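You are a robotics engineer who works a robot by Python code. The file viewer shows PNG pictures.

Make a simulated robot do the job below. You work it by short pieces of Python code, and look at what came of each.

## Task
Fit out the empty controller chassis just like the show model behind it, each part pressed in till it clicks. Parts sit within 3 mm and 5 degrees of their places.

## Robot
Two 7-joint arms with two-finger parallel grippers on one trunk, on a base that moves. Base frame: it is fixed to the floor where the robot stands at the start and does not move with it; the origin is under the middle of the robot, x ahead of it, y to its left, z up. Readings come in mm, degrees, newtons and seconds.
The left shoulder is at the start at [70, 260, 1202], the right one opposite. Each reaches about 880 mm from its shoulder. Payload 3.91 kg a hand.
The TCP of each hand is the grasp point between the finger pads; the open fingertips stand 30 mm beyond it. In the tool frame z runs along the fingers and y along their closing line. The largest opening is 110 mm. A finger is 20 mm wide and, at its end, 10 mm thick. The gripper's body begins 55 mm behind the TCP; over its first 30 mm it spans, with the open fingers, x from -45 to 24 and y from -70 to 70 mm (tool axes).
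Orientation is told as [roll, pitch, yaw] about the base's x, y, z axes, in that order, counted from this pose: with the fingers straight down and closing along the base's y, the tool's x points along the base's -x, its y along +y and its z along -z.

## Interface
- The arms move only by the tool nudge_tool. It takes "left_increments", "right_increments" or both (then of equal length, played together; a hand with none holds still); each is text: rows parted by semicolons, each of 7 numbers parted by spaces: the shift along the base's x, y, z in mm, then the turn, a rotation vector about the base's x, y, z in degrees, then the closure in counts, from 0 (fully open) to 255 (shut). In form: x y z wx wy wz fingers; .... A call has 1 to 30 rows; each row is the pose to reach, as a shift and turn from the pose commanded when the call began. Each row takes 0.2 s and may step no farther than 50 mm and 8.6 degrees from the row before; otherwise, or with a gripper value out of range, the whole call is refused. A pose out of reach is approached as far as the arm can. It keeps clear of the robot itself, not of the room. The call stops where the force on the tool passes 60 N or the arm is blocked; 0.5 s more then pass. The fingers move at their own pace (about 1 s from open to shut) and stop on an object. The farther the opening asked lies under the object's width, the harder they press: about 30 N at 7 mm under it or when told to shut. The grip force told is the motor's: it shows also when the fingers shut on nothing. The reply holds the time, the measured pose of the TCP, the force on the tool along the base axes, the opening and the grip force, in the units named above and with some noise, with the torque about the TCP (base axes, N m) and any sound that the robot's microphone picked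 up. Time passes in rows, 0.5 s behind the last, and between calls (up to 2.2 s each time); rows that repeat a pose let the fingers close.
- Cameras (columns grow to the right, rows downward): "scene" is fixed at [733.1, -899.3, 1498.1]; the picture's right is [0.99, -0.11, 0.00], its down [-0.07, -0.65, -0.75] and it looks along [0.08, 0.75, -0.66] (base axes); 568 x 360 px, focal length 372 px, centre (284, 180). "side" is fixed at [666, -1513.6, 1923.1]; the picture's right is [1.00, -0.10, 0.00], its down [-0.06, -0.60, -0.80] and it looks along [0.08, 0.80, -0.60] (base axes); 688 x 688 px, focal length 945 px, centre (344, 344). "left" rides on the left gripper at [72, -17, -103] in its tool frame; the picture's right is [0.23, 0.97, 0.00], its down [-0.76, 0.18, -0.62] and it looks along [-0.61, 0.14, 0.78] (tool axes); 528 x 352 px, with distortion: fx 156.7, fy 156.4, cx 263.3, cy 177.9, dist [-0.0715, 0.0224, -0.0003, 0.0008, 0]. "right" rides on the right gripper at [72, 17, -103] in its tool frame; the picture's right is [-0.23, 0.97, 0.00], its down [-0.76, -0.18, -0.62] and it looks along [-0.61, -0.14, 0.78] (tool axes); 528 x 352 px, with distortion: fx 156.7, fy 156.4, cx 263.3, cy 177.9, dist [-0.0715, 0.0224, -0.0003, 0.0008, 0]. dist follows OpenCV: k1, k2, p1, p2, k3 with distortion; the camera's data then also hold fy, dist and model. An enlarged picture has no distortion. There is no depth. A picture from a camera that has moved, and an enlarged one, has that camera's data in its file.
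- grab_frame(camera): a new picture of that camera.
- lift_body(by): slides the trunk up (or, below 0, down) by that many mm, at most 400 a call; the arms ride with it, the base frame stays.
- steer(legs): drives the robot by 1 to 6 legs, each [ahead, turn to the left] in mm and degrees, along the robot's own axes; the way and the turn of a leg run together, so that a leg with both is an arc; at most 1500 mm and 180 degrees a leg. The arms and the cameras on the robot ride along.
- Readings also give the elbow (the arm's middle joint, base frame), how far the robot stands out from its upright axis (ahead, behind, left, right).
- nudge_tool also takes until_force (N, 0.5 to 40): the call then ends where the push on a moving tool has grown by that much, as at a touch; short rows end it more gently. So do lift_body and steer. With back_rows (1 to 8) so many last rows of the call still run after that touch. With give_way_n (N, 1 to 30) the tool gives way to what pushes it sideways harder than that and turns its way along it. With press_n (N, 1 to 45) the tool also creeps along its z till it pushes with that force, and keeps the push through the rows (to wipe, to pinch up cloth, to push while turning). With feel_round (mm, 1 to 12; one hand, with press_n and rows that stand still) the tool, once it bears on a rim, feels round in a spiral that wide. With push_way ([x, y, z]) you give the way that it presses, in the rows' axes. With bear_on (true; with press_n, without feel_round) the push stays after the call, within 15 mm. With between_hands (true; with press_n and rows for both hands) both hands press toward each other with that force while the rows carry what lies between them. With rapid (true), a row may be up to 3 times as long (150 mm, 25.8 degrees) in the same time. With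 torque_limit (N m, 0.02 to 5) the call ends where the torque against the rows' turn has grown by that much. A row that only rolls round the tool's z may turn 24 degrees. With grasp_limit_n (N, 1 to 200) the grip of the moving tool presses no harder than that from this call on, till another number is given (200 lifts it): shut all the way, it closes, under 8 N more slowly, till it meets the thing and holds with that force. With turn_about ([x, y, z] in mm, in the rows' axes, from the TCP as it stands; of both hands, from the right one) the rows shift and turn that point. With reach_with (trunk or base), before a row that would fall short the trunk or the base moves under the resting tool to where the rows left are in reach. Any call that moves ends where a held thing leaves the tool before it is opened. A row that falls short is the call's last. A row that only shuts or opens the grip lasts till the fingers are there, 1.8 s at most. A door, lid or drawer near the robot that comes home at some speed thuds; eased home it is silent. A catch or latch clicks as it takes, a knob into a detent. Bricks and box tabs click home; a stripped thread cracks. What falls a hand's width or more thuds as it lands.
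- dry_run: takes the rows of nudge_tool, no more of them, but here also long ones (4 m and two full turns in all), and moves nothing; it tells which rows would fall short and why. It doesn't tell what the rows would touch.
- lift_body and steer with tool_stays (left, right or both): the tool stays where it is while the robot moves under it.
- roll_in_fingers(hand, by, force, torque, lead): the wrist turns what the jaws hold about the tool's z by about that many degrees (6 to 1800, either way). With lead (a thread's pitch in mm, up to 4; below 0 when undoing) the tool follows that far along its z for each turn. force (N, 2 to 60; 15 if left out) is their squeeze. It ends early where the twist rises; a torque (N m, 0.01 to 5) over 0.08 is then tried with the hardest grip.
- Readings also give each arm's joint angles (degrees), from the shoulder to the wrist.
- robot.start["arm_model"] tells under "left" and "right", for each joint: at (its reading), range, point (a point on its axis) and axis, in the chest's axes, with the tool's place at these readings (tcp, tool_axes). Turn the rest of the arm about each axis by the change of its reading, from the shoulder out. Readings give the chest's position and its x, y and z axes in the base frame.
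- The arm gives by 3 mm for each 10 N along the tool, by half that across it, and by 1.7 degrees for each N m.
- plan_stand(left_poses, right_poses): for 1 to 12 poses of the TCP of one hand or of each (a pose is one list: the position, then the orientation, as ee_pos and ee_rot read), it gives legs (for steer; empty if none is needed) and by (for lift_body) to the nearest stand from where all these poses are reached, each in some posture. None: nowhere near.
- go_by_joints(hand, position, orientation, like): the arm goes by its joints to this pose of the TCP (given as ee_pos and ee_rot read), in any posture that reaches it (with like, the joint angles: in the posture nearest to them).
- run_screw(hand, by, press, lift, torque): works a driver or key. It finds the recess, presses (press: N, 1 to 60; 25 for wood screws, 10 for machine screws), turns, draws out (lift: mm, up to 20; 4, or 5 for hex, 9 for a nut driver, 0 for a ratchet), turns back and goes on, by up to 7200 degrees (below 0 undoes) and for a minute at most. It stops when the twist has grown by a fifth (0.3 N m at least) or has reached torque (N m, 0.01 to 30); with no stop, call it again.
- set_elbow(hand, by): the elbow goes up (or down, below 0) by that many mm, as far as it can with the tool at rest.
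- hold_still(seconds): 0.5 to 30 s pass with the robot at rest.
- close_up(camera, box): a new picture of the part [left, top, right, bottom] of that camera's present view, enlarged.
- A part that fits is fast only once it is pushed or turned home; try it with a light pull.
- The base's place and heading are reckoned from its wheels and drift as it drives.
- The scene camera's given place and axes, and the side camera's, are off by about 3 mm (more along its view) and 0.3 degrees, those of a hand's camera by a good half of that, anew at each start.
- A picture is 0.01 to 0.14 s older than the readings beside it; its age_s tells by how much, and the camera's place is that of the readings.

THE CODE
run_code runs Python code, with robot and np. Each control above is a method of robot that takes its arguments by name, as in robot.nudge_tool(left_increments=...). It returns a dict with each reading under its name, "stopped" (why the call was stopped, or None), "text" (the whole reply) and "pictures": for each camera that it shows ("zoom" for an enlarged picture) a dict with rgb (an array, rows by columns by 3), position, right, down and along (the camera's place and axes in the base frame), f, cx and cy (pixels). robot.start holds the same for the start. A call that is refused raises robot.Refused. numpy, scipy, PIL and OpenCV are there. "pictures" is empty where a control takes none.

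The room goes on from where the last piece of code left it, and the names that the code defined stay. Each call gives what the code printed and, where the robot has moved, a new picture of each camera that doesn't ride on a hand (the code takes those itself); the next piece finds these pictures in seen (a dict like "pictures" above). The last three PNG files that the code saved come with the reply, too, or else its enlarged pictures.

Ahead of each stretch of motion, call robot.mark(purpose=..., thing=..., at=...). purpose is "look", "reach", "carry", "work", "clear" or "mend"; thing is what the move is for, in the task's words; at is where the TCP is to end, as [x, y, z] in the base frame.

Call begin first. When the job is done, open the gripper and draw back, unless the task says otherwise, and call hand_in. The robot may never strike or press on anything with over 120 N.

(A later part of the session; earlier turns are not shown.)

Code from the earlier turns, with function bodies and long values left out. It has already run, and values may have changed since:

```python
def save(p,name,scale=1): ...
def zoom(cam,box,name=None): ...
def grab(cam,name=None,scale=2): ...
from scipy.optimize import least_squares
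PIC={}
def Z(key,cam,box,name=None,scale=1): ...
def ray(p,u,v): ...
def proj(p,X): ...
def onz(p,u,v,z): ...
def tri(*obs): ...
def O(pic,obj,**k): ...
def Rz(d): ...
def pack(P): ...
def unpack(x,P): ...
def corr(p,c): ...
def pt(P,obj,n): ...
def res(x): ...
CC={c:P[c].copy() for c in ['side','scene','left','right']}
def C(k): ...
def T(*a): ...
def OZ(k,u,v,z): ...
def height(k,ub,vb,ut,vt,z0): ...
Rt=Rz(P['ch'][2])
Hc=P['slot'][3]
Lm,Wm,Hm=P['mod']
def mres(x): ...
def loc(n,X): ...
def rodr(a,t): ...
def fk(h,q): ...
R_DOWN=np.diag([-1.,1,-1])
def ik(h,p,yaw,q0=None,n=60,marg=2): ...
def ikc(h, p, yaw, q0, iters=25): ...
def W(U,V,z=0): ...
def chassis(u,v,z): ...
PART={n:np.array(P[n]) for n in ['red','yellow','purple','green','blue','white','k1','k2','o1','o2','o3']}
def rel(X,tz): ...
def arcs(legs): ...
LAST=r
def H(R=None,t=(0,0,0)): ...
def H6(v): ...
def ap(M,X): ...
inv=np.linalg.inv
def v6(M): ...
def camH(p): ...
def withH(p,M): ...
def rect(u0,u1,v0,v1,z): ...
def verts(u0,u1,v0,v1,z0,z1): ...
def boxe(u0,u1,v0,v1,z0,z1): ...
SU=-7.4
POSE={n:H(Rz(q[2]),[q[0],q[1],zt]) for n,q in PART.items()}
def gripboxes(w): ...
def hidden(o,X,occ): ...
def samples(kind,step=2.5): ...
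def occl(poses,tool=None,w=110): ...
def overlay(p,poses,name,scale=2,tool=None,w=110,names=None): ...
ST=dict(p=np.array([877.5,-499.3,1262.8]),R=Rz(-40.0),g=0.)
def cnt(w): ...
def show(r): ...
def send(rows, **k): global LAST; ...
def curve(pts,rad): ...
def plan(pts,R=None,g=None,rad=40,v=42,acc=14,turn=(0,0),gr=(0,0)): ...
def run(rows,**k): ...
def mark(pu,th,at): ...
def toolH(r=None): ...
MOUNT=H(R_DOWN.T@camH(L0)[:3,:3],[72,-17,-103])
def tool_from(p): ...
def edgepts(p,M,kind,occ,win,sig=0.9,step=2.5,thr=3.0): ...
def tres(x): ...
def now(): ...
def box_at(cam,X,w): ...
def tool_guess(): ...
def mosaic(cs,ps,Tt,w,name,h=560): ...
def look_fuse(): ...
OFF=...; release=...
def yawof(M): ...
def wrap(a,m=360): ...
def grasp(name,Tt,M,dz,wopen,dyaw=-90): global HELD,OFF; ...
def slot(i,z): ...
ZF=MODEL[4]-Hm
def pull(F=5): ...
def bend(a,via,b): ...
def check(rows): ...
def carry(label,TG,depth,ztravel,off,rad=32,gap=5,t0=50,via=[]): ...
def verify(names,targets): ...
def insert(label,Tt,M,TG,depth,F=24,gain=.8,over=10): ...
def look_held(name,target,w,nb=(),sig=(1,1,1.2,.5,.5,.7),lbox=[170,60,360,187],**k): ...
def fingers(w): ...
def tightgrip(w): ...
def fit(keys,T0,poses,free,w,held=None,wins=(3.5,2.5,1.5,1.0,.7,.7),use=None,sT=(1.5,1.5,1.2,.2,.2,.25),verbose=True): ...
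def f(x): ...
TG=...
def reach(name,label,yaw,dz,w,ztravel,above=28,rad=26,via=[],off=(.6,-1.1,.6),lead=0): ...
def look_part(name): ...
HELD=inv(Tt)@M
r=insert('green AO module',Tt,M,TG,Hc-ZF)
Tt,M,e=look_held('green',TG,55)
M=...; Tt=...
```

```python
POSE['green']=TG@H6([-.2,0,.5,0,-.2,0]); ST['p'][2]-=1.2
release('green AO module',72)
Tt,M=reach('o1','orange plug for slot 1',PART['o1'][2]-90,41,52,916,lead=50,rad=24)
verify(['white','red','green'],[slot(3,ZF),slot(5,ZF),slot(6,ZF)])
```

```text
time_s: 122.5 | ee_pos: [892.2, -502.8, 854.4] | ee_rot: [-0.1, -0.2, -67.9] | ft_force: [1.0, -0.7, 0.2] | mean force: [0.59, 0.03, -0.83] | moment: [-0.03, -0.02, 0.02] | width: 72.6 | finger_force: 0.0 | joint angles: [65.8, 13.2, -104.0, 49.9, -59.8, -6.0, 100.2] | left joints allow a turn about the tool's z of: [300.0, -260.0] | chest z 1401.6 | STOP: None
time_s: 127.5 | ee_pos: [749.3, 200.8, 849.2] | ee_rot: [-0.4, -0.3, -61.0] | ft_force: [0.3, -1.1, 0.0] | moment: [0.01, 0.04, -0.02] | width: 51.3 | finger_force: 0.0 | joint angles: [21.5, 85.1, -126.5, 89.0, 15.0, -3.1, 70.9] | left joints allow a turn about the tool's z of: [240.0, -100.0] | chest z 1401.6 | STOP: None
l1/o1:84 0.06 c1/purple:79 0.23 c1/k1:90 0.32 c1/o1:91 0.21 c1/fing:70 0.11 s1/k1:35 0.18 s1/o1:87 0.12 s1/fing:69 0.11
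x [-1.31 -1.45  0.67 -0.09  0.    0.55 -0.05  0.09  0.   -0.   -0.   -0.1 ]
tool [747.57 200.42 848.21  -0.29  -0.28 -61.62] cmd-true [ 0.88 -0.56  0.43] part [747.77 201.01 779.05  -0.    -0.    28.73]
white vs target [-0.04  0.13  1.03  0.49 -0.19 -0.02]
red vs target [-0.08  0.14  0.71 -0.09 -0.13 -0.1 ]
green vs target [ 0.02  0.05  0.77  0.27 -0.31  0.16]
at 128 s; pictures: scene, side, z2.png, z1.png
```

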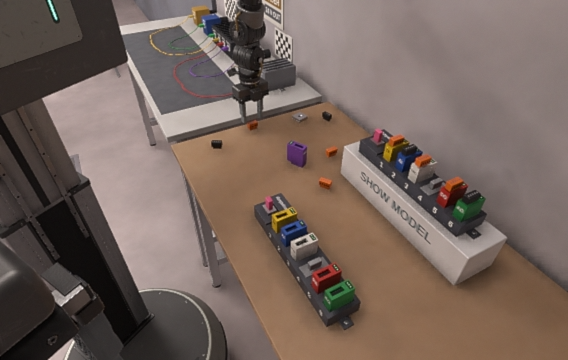

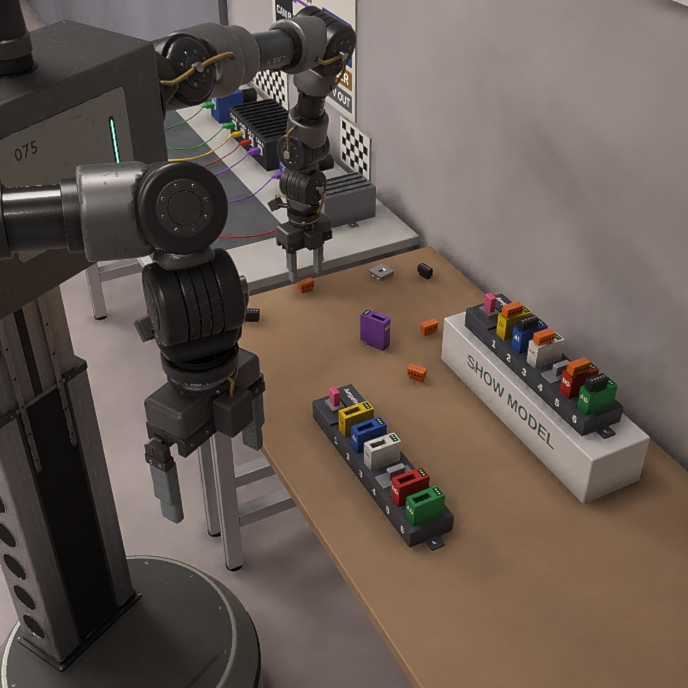

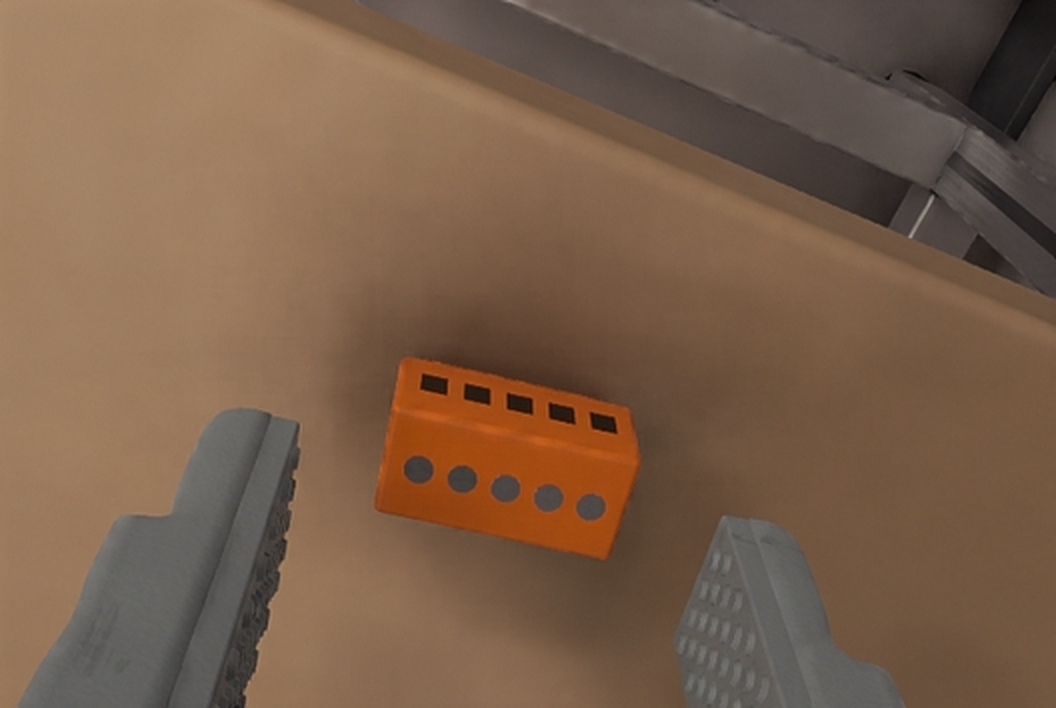

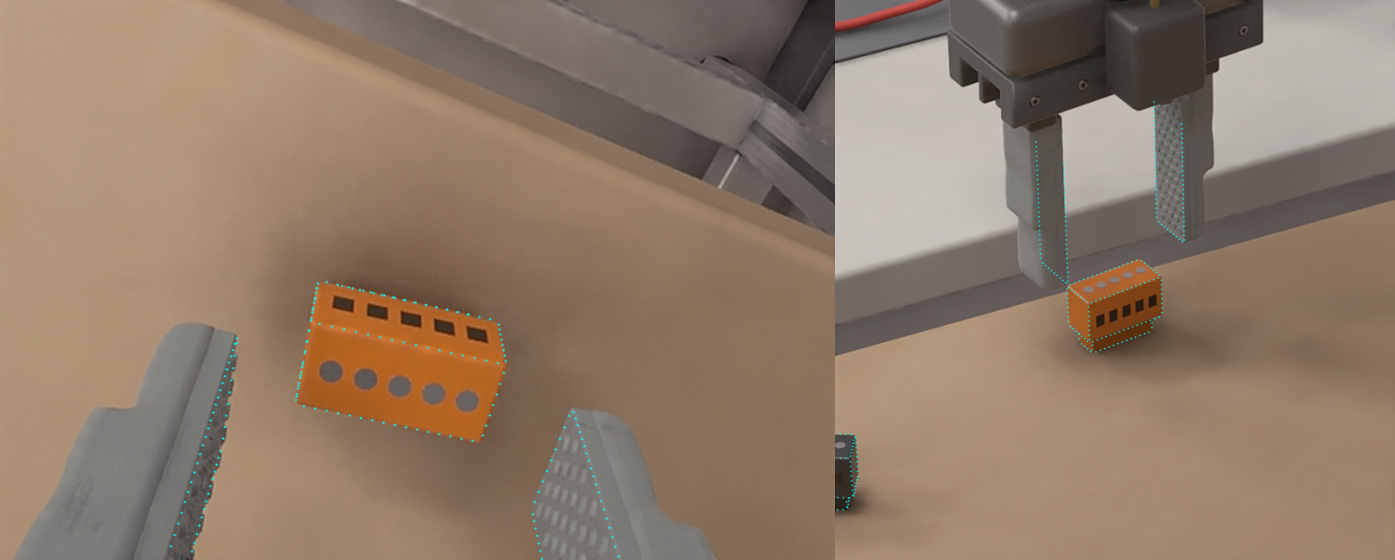

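```python
def sock(n): return POSE[n]@H(None,[SU,0,Hm-7.5])
def look_plug(name,mod,nb=(),flip=False):
    target=sock(mod); c=target[:3,3]
    Z('l1','left',[200,85,335,175]); Z('l2','left',[150,10,390,170]); Z('s1','side',box_at('side',c,90)); Z('c1','scene',box_at('scene',c,90))
    T0=tool_guess(); Tt,ps,cs=fit(['l1','l2','s1','c1'],T0,{**POSE,name:T0@HELD},{name:(1,1,1.2,.7,.5,.8),**{n:(.25,.25,.4,.4,.4,.3) for n in (mod,)+tuple(nb)}},0,held=name,wins=(3,2,1.3,.9,.6,.6))
    for n in (mod,)+tuple(nb): POSE[n]=ps[n]; print(n,'in chassis',v6(inv(POSE['ch'])@ps[n]))
    target=sock(mod); e=v6(inv(target)@ps[name]); print('tool',v6(Tt@H(R_DOWN)),'cmd-true',ST['p']-Tt[:3,3]); print('PART vs target',e)
    mosaic({k:cs[k] for k in ('l1','s1')},ps,Tt,LAST['left_width'],'z1.png',700); return Tt,ps[name],e,target
r=grasp('o1',Tt,M,41,46)
if 30<r['left_width']<36:
    r=carry('orange plug for slot 1',sock('yellow'),7.5,922,OFF+[0.2,0,0.6],t0=50,rad=36)
    Tt,M,e,TG=look_plug('o1','yellow')
    save(PIC['l1'],'z2.png',2); save(PIC['s1'],'z3.png',1.5)
```

```text
corr [  0.2    0.6  -28.17] 0.3419577473827644
time_s: 129.3 | ee_pos: [750.3, 201.2, 821.4] | ee_rot: [-0.3, 0.1, -61.0] | ft_force: [0.5, 0.3, -0.7] | moment: [0.02, 0.01, 0.01] | width: 32.8 | finger_force: 29.9 | joint angles: [19.1, 80.2, -126.2, 83.6, 16.4, -3.0, 74.0] | left joints allow a turn about the tool's z of: [250.0, -100.0] | chest z 1401.5 | STOP: None
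time_s: 133.4 | ee_pos: [799.2, -291.0, 902.7] | ee_rot: [0.1, -0.3, -67.3] | ft_force: [0.0, 0.4, -0.3] | moment: [0.0, -0.04, -0.01] | width: 32.8 | finger_force: 30.0 | joint angles: [56.9, 47.2, -95.0, 110.3, -68.5, -31.0, 120.7] | left joints allow a turn about the tool's z of: [300.0, -50.0] | chest z 1401.3 | STOP: None
l1/yellow:91 0.05 l1/blue:21 0.62 l1/o1:47 0.20 l1/ch:98 0.10 l2/yellow:91 0.06 l2/o1:46 0.19 l2/fuse:37 0.40 l2/ch:126 0.11 s1/yellow:114 0.13 s1/blue:155 0.15 s1/white:125 0.34 s1/o1:46 0.20 s1/fuse:23 0.25 s1/ch:91 0.13 s1/fing:50 0.23 c1/yellow:108 0.18 c1/blue:157 0.19 c1/white:104 0.51 c1/o1:44 0.16 c1/ch:81 0.20 c1/fing:42 0.19
x [-1.01 -0.73  1.43 -0.21 -0.04  0.   -0.29  1.56  0.28  1.09 -0.11 -0.02]
yellow in chassis [-0.26  0.13  7.74 -0.06 -0.5   0.37]
tool [ 798.18 -290.92  899.88    0.29   -0.27  -67.38] cmd-true [-0.24 -0.01  0.94]
PART vs target [ 0.9   0.91 12.68  1.17 -0.2   0.53]
at 133 s; pictures: scene, side, z1.png, z2.png, z3.png
```

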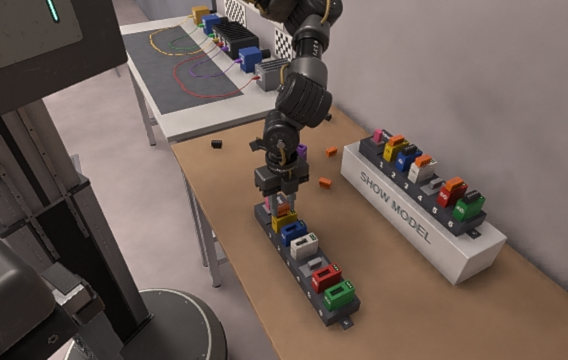

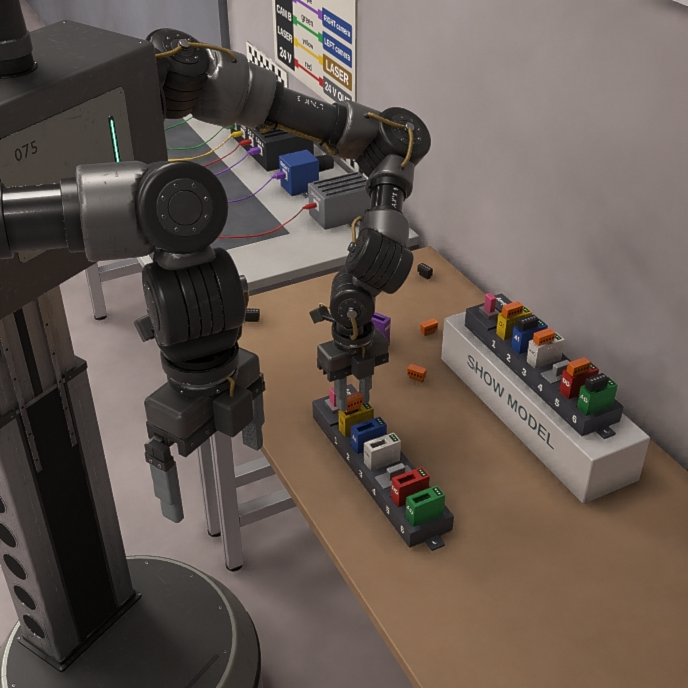

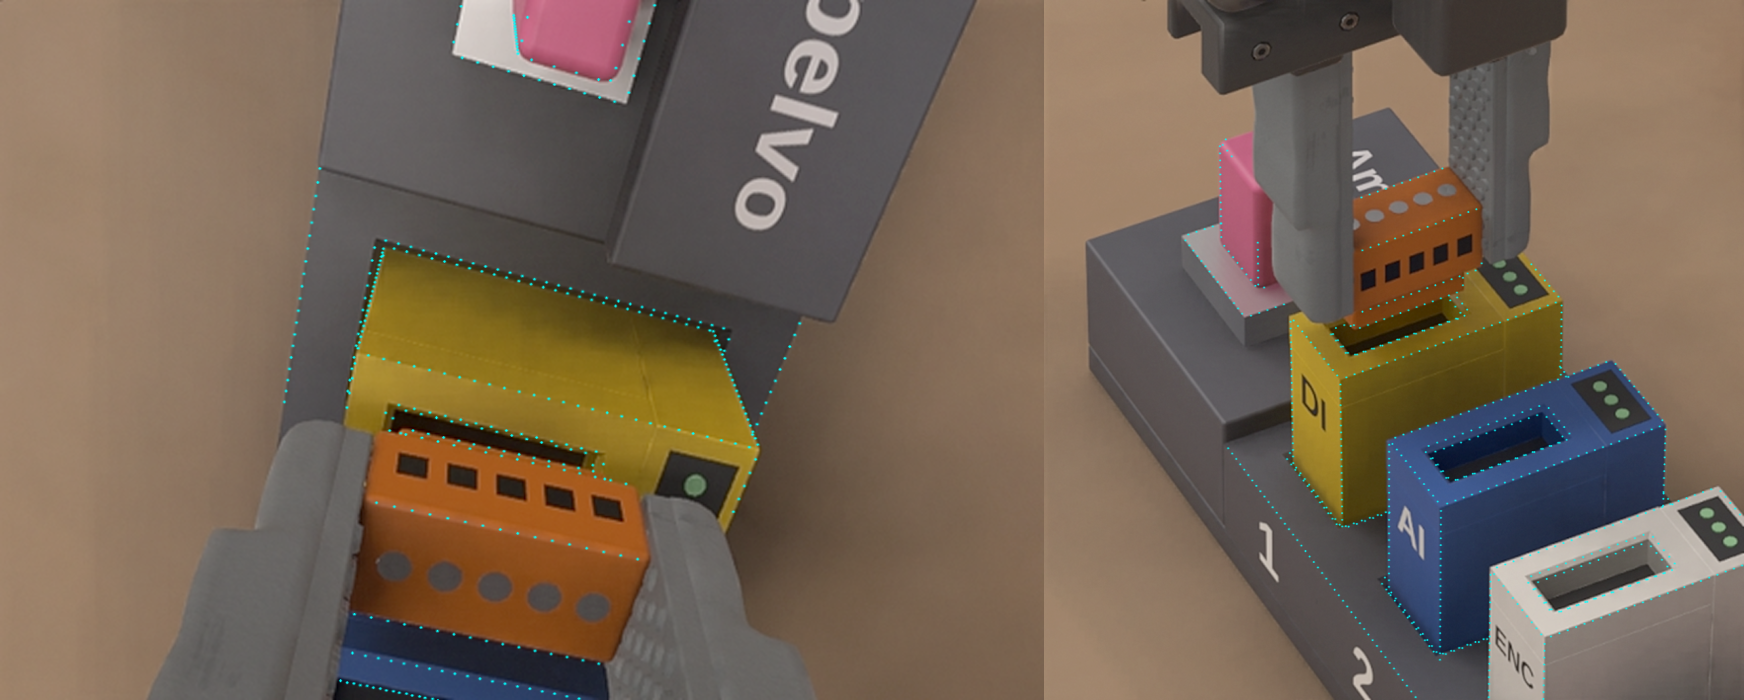

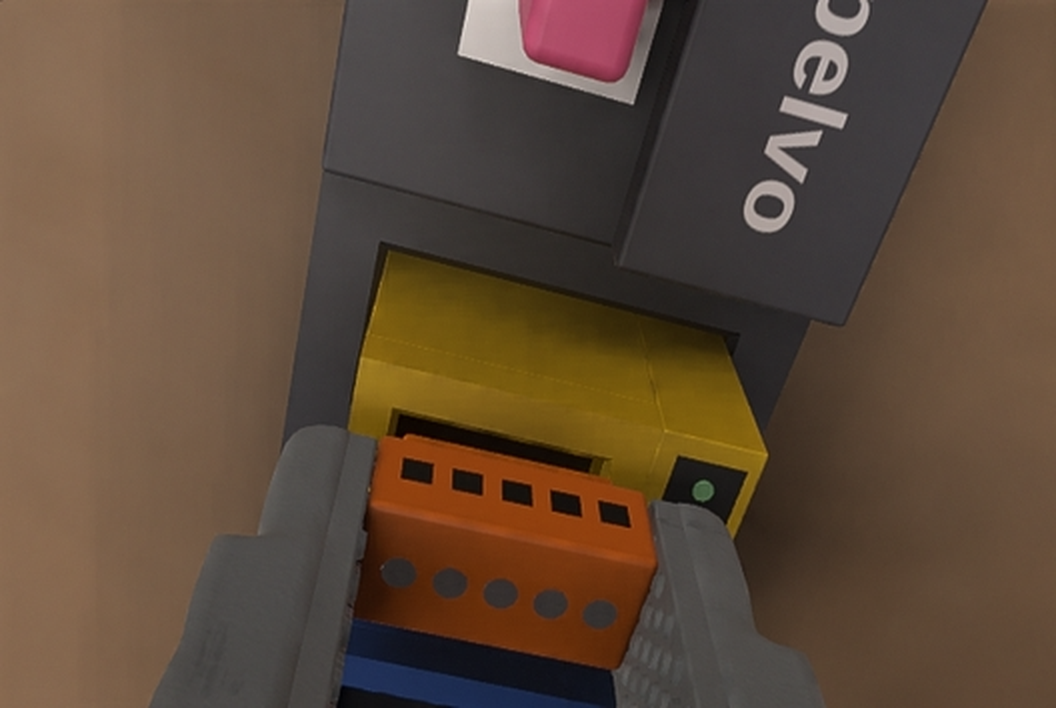

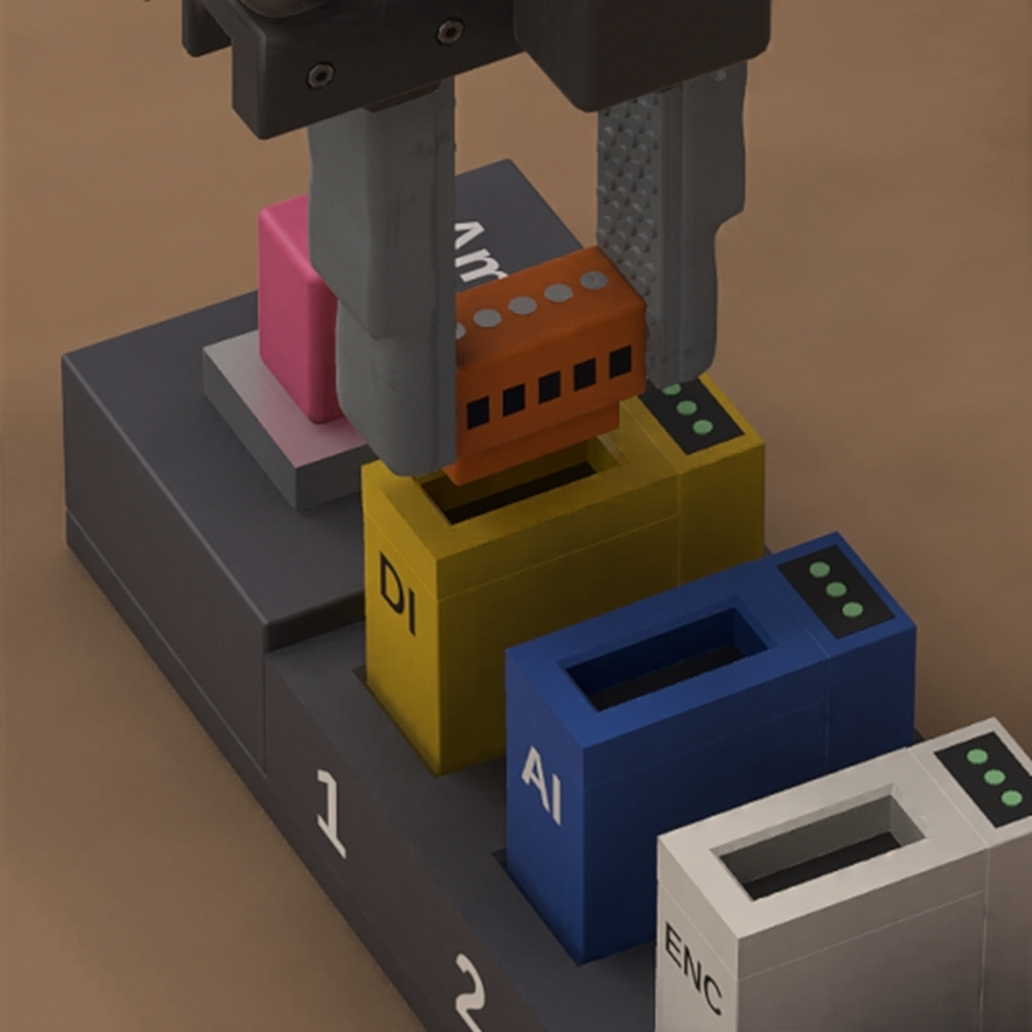

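```python
l1=withH(PIC['l1'],Tt@MOUNT@H6(CC['left'])); s1=C('s1')
for a_,b_ in [((500,593),(522,305)),((600,614),(594,280)),((449,583),(486,318))]:
    X,d=tri((l1,(a_[0]+.5)/2,(a_[1]+.5)/2),(s1,(b_[0]+.5)/1.5,(b_[1]+.5)/1.5)); print(ap(inv(TG),X),d)
def f(x):
    Mx=TG@H(Rz(x[3]),x[:3]); a,b=x[4],4.7
    L=[(l1,2,(-a,b,0),(404,434)),(l1,2,(a,b,0),(611,478)),(s1,1.5,(-a,-b,0),(460,485)),(s1,1.5,(a,-b,0),(620,428))]
    return np.concatenate([proj(p,ap(Mx,X))[0]-(np.array(uv)+.5)/s_ for p,s_,X,uv in L])
s=least_squares(f,[0,0,11,0,13.7]); print(s.x,s.fun)
zs_=ap(TG,[0,0,7.5])[2]
print('socket',[ap(inv(TG),onz(l1,(u+.5)/2,(v+.5)/2,zs_)) for u,v in [(391,408),(613,459)]],[ap(inv(TG),onz(s1,(u+.5)/1.5,(v+.5)/1.5,zs_)) for u,v in [(450,526),(624,464)]])
```

```text
[ 0.95  0.81 38.85] [0.05, 0.05]
[13.04  0.83 38.8 ] [0.12, 0.12]
[-5.09  0.71 38.86] [0.01, 0.01]
[ 1.11  0.68 12.66  1.15 13.74] [ 1.07  0.5   0.35  0.4  -0.76  1.04 -0.65 -0.64]
socket [array([-15.26,   6.  ,   7.64]), array([15.2 ,  6.06,  7.37])] [array([-15.21,  -6.44,   7.63]), array([14.49, -6.16,  7.37])]
at 133 s; pictures: none, as the robot has not moved
```

```python
M=TG@H(Rz(.6),[1.05,.8,12.7]); HELD=inv(Tt)@M
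r=insert('orange plug for slot 1',Tt,M,TG,7.5,F=22,gain=.7)
def look_plug(name,mod,nb=()):
    target=sock(mod); c=target[:3,3]
    Z('l1','left',[200,85,335,175]); Z('l2','left',[150,10,390,170]); Z('s1','side',box_at('side',c,90)); Z('c1','scene',box_at('scene',c,90))
    T0=tool_guess(); Tt,ps,cs=fit(['l1','l2','s1','c1'],T0,{**POSE,name:T0@HELD},{name:(1,1.2,1.2,.2,.3,.8),**{n:(.25,.25,.4,.4,.4,.3) for n in (mod,)+tuple(nb)}},0,held=name,wins=(3,2,1.3,.9,.6,.6))
    for n in (mod,)+tuple(nb): POSE[n]=ps[n]; print(n,'in chassis',v6(inv(POSE['ch'])@ps[n]))
    target=sock(mod); e=v6(inv(target)@ps[name]); print('tool',v6(Tt@H(R_DOWN)),'cmd-true',ST['p']-Tt[:3,3]); print('PART vs target',e)
    mosaic({k:cs[k] for k in ('l1','s1')},ps,Tt,LAST['left_width'],'z1.png',700); return Tt,ps[name],e,target
Tt,M,e,TG=look_plug('o1','yellow')
```

```text
gap 5.2000000000000455
time_s: 136.1 | ee_pos: [799.4, -292.9, 888.7] | ee_rot: [0.0, -0.2, -68.4] | ft_force: [1.5, 0.3, 3.9] | moment: [0.04, -0.01, 0.07] | width: 32.8 | finger_force: 30.1 | joint angles: [55.3, 46.8, -94.8, 108.0, -66.5, -31.3, 117.1] | left joints allow a turn about the tool's z of: [300.0, -60.0] | heard: snap | stopped in row 11 (left hand): the force on the tool changed by as much as was asked; the commanded pose now lies on the row's line, as far along as the tool got | chest z 1401.2 | STOP: stopped in row 11 (left hand): the force on the tool changed by as much as was asked; the commanded pose now lies on the row's line, as far along as the tool got
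l1/yellow:59 0.03 l1/o1:39 0.29 l1/ch:97 0.06 l2/yellow:62 0.05 l2/o1:34 0.23 l2/fuse:38 0.33 l2/ch:124 0.11 s1/yellow:66 0.07 s1/blue:150 0.15 s1/white:125 0.34 s1/o1:30 0.26 s1/ch:89 0.13 s1/fing:51 0.18 c1/yellow:66 0.12 c1/blue:158 0.20 c1/white:104 0.51 c1/o1:33 0.34 c1/ch:77 0.20 c1/fing:37 0.27
x [-1.06 -0.13  1.22 -0.1   0.07 -0.09  0.   -0.11  0.45  0.12  0.02 -0.14]
yellow in chassis [-0.22  0.15  7.46  0.1   0.06  0.22]
tool [ 798.65 -291.9   886.69    0.04   -0.13  -68.27] cmd-true [-1.11  0.19  0.72]
PART vs target [ 0.24 -0.16  0.17  0.1  -0.29 -0.28]
at 136 s; pictures: scene, side, z1.png
```

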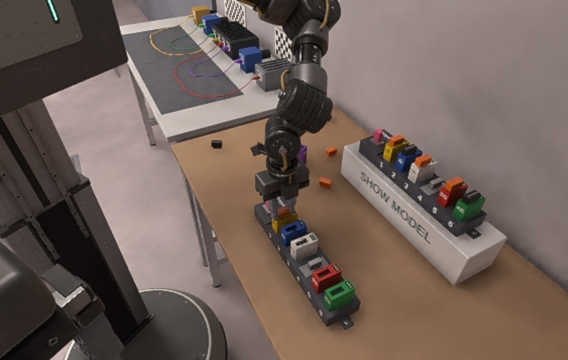

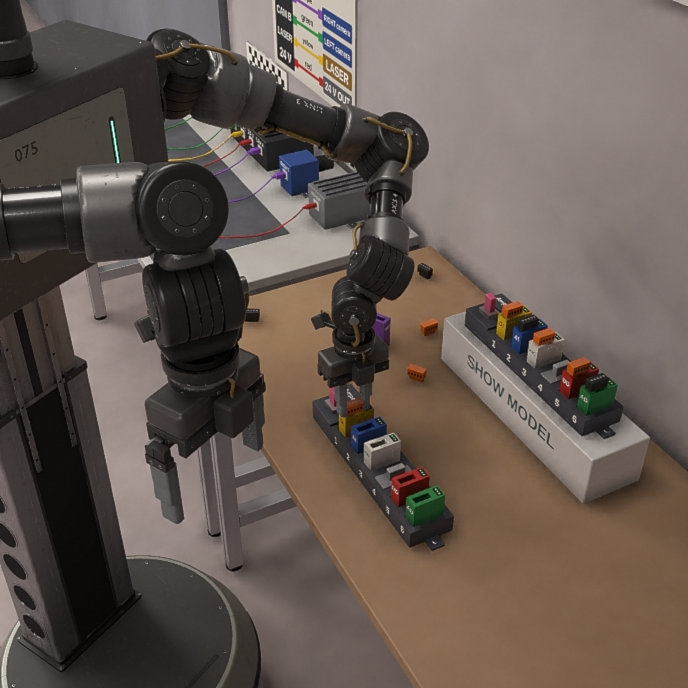

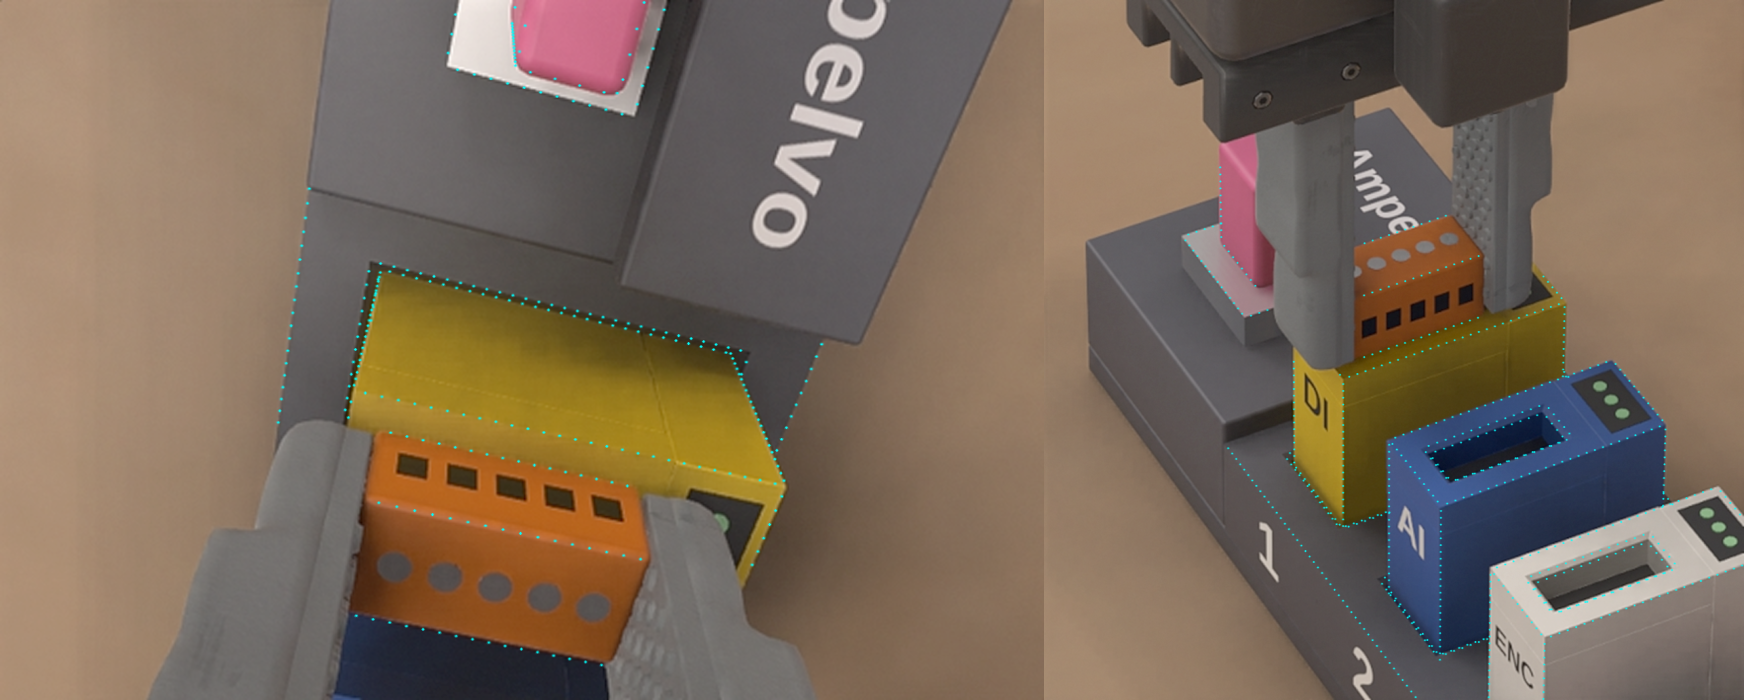

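```python
def pull(F=5):
    z0=LAST['left_ee_pos'][2]; dz=.35*(LAST['left_ft_force'][2]+F)+.2
    if dz>.4: r=run([(ST['p']+[0,0,dz],ST['R'],255)])
    ok=LAST['left_ft_force'][2]<-1.9 and LAST['left_ee_pos'][2]-z0<.9; print('holds' if ok else 'PULL UNCLEAR'); return ok
if pull(4.5):
    POSE['o1']=TG@H(None,[0,0,.3])
    release('orange plug for slot 1',50)
    Tt,M=reach('k1','black plug for slot 2',PART['k1'][2]-90,41,50,926,lead=40,rad=18,via=[725,-80],off=(.2,-.8,.6))
```

```text
time_s: 136.5 | ee_pos: [799.4, -292.8, 888.7] | ee_rot: [0.0, -0.2, -68.4] | ft_force: [0.2, -0.6, -5.3] | moment: [-0.05, -0.04, 0.03] | width: 32.8 | finger_force: 30.5 | joint angles: [55.3, 46.9, -94.8, 108.4, -66.6, -31.5, 117.4] | left joints allow a turn about the tool's z of: [300.0, -50.0] | chest z 1402.6 | STOP: None
holds
time_s: 138.1 | ee_pos: [799.2, -292.7, 888.6] | ee_rot: [0.0, -0.2, -68.4] | ft_force: [0.0, -0.1, -0.9] | mean force: [0.54, 0.09, -0.43] | moment: [0.02, -0.01, -0.01] | width: 50.0 | finger_force: 0.0 | joint angles: [55.2, 46.9, -94.7, 108.1, -66.4, -31.4, 117.1] | left joints allow a turn about the tool's z of: [300.0, -50.0] | chest z 1401.9 | STOP: None
time_s: 141.7 | ee_pos: [630.2, 101.1, 849.2] | ee_rot: [-0.1, -0.4, -98.4] | ft_force: [-0.1, 0.0, 0.3] | moment: [0.0, 0.02, -0.02] | width: 50.0 | finger_force: 0.0 | joint angles: [8.6, 79.4, -120.2, 111.5, 24.6, -29.8, 24.3] | left joints allow a turn about the tool's z of: [200.0, -150.0] | chest z 1401.0 | STOP: None
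l1/k1:83 0.07 c1/k1:90 0.19 c1/fing:70 0.13
x [-1.79 -0.45 -0.48 -0.22 -0.01 -0.09 -0.06 -0.55 -0.01  0.    0.    0.35]
tool [628.47 100.75 848.64   0.04  -0.39 -98.3 ] cmd-true [-0.43  0.24  0.01] part [627.7  101.25 779.04   0.     0.    -8.29]
at 142 s; pictures: scene, side, z2.png, z1.png
```

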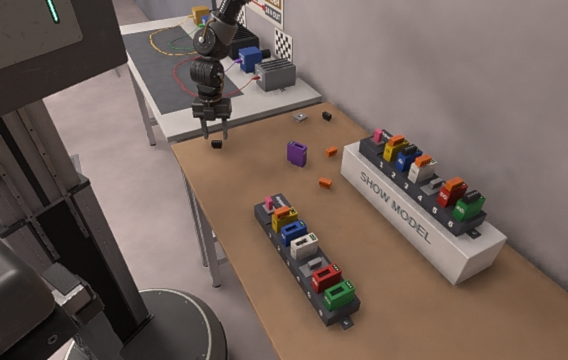

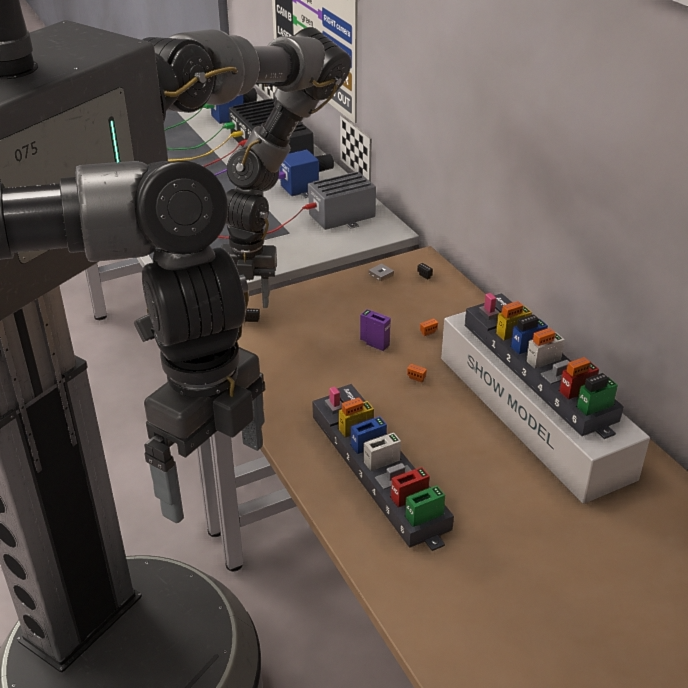

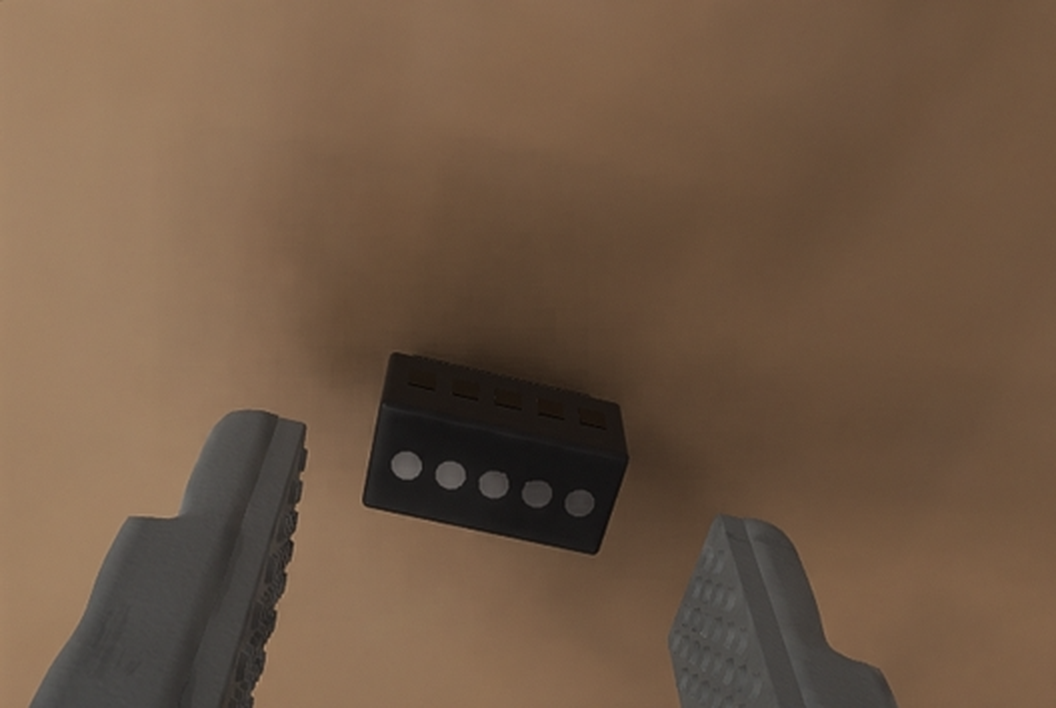

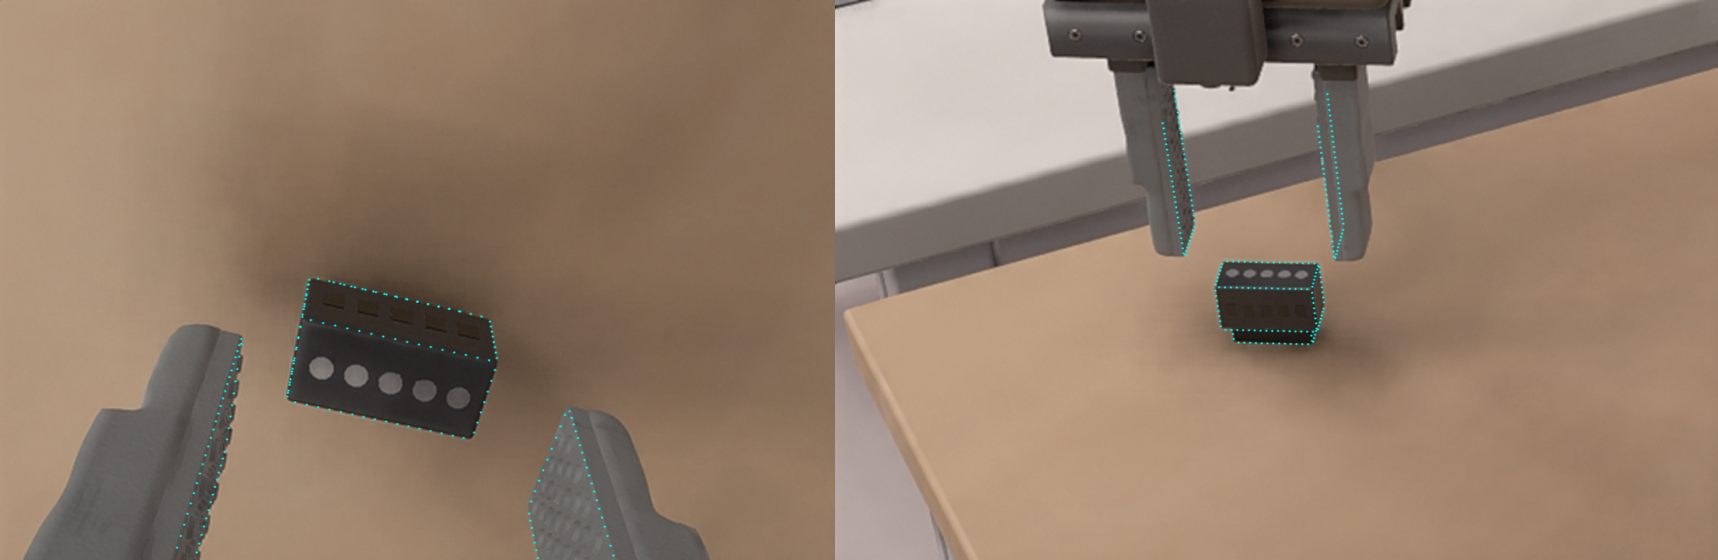

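```python
def carry(label,TG,depth,ztravel,off,rad=32,gap=5,t0=50,via=[],lead=0,dyaw=0):
    Tg=H(Rt,TG[:3,3])@inv(HELD); h=Tg[:3,3]+[0,0,depth+gap]+off; yaw=yawof(Tg@H(R_DOWN))+dyaw
    a,b=np.r_[ST['p'][:2],ztravel],np.r_[h[:2],ztravel]; pre=[]
    if lead: u=(b-a)[:2]; a[:2]+=lead*u/np.linalg.norm(u); pre=[ST['p']+[0,0,35]]
    rows=plan(pre+[a]+bend(a,via,b)+[b,h],R=yaw,rad=rad,turn=(t0,(ztravel-h[2])*.7))
    check(rows); mark('carry',label,Tg[:3,3]); return run(rows)
r=grasp('k1',Tt,M,41,45)
if 30<r['left_width']<36:
    r=carry('black plug for slot 2',sock('blue'),7.5,932,np.array([-0.7,0.2,0.7]),t0=30,rad=36,via=[735,-105],lead=70)
    Tt,M,e,TG=look_plug('k1','blue',nb=['yellow','o1','white'])
    save(PIC['l1'],'z2.png',2); save(PIC['s1'],'z3.png',1.5)
```

```text
corr [ -0.77   0.5  -28.6 ] 0.007456250155172484
time_s: 143.4 | ee_pos: [630.5, 102.1, 820.5] | ee_rot: [-0.2, -0.4, -98.4] | ft_force: [0.1, 0.4, -0.2] | moment: [-0.01, 0.02, -0.03] | width: 33.1 | finger_force: 29.8 | joint angles: [7.8, 75.3, -119.3, 106.0, 23.7, -28.8, 27.0] | left joints allow a turn about the tool's z of: [200.0, -150.0] | chest z 1401.0 | STOP: None
time_s: 147.3 | ee_pos: [815.0, -335.2, 899.7] | ee_rot: [-0.2, -0.2, -68.4] | ft_force: [-0.5, -0.2, 0.4] | moment: [-0.03, -0.05, 0.0] | width: 33.1 | finger_force: 30.3 | joint angles: [59.3, 41.7, -94.7, 102.8, -69.1, -27.3, 118.4] | left joints allow a turn about the tool's z of: [300.0, -50.0] | chest z 1402.1 | STOP: None
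l1/yellow:60 0.06 l1/blue:91 0.07 l1/k1:51 0.07 l1/o1:74 0.06 l1/ch:109 0.08 l2/yellow:70 0.07 l2/blue:89 0.08 l2/k1:45 0.09 l2/o1:73 0.14 l2/fuse:31 0.31 l2/ch:186 0.12 s1/yellow:48 0.08 s1/blue:100 0.14 s1/white:154 0.13 s1/k1:45 0.16 s1/o1:28 0.08 s1/ch:193 0.14 s1/fing:52 0.10 c1/yellow:47 0.13 c1/blue:98 0.16 c1/white:159 0.19 c1/k1:44 0.11 c1/ch:150 0.25 c1/fing:43 0.09
x [-0.37 -0.57  1.14 -0.09 -0.13  0.08  0.02  0.15  0.1  -0.06 -0.   -0.02]
blue in chassis [ -0.29 -45.9    7.69   0.23  -0.36   0.3 ]
yellow in chassis [-0.33  0.09  7.66  0.02  0.02  0.04]
o1 in chassis [-7.69 -0.   67.55 -0.04 -0.15  0.14]
white in chassis [ -0.09 -91.97   7.9    0.28   0.08   0.  ]
tool [ 813.63 -333.77  897.69   -0.1    -0.23  -68.48] cmd-true [0.39 0.13 3.37]
PART vs target [-0.94  0.48 10.36 -0.13  0.5  -0.52]
at 147 s; pictures: scene, side, z1.png, z2.png, z3.png
```

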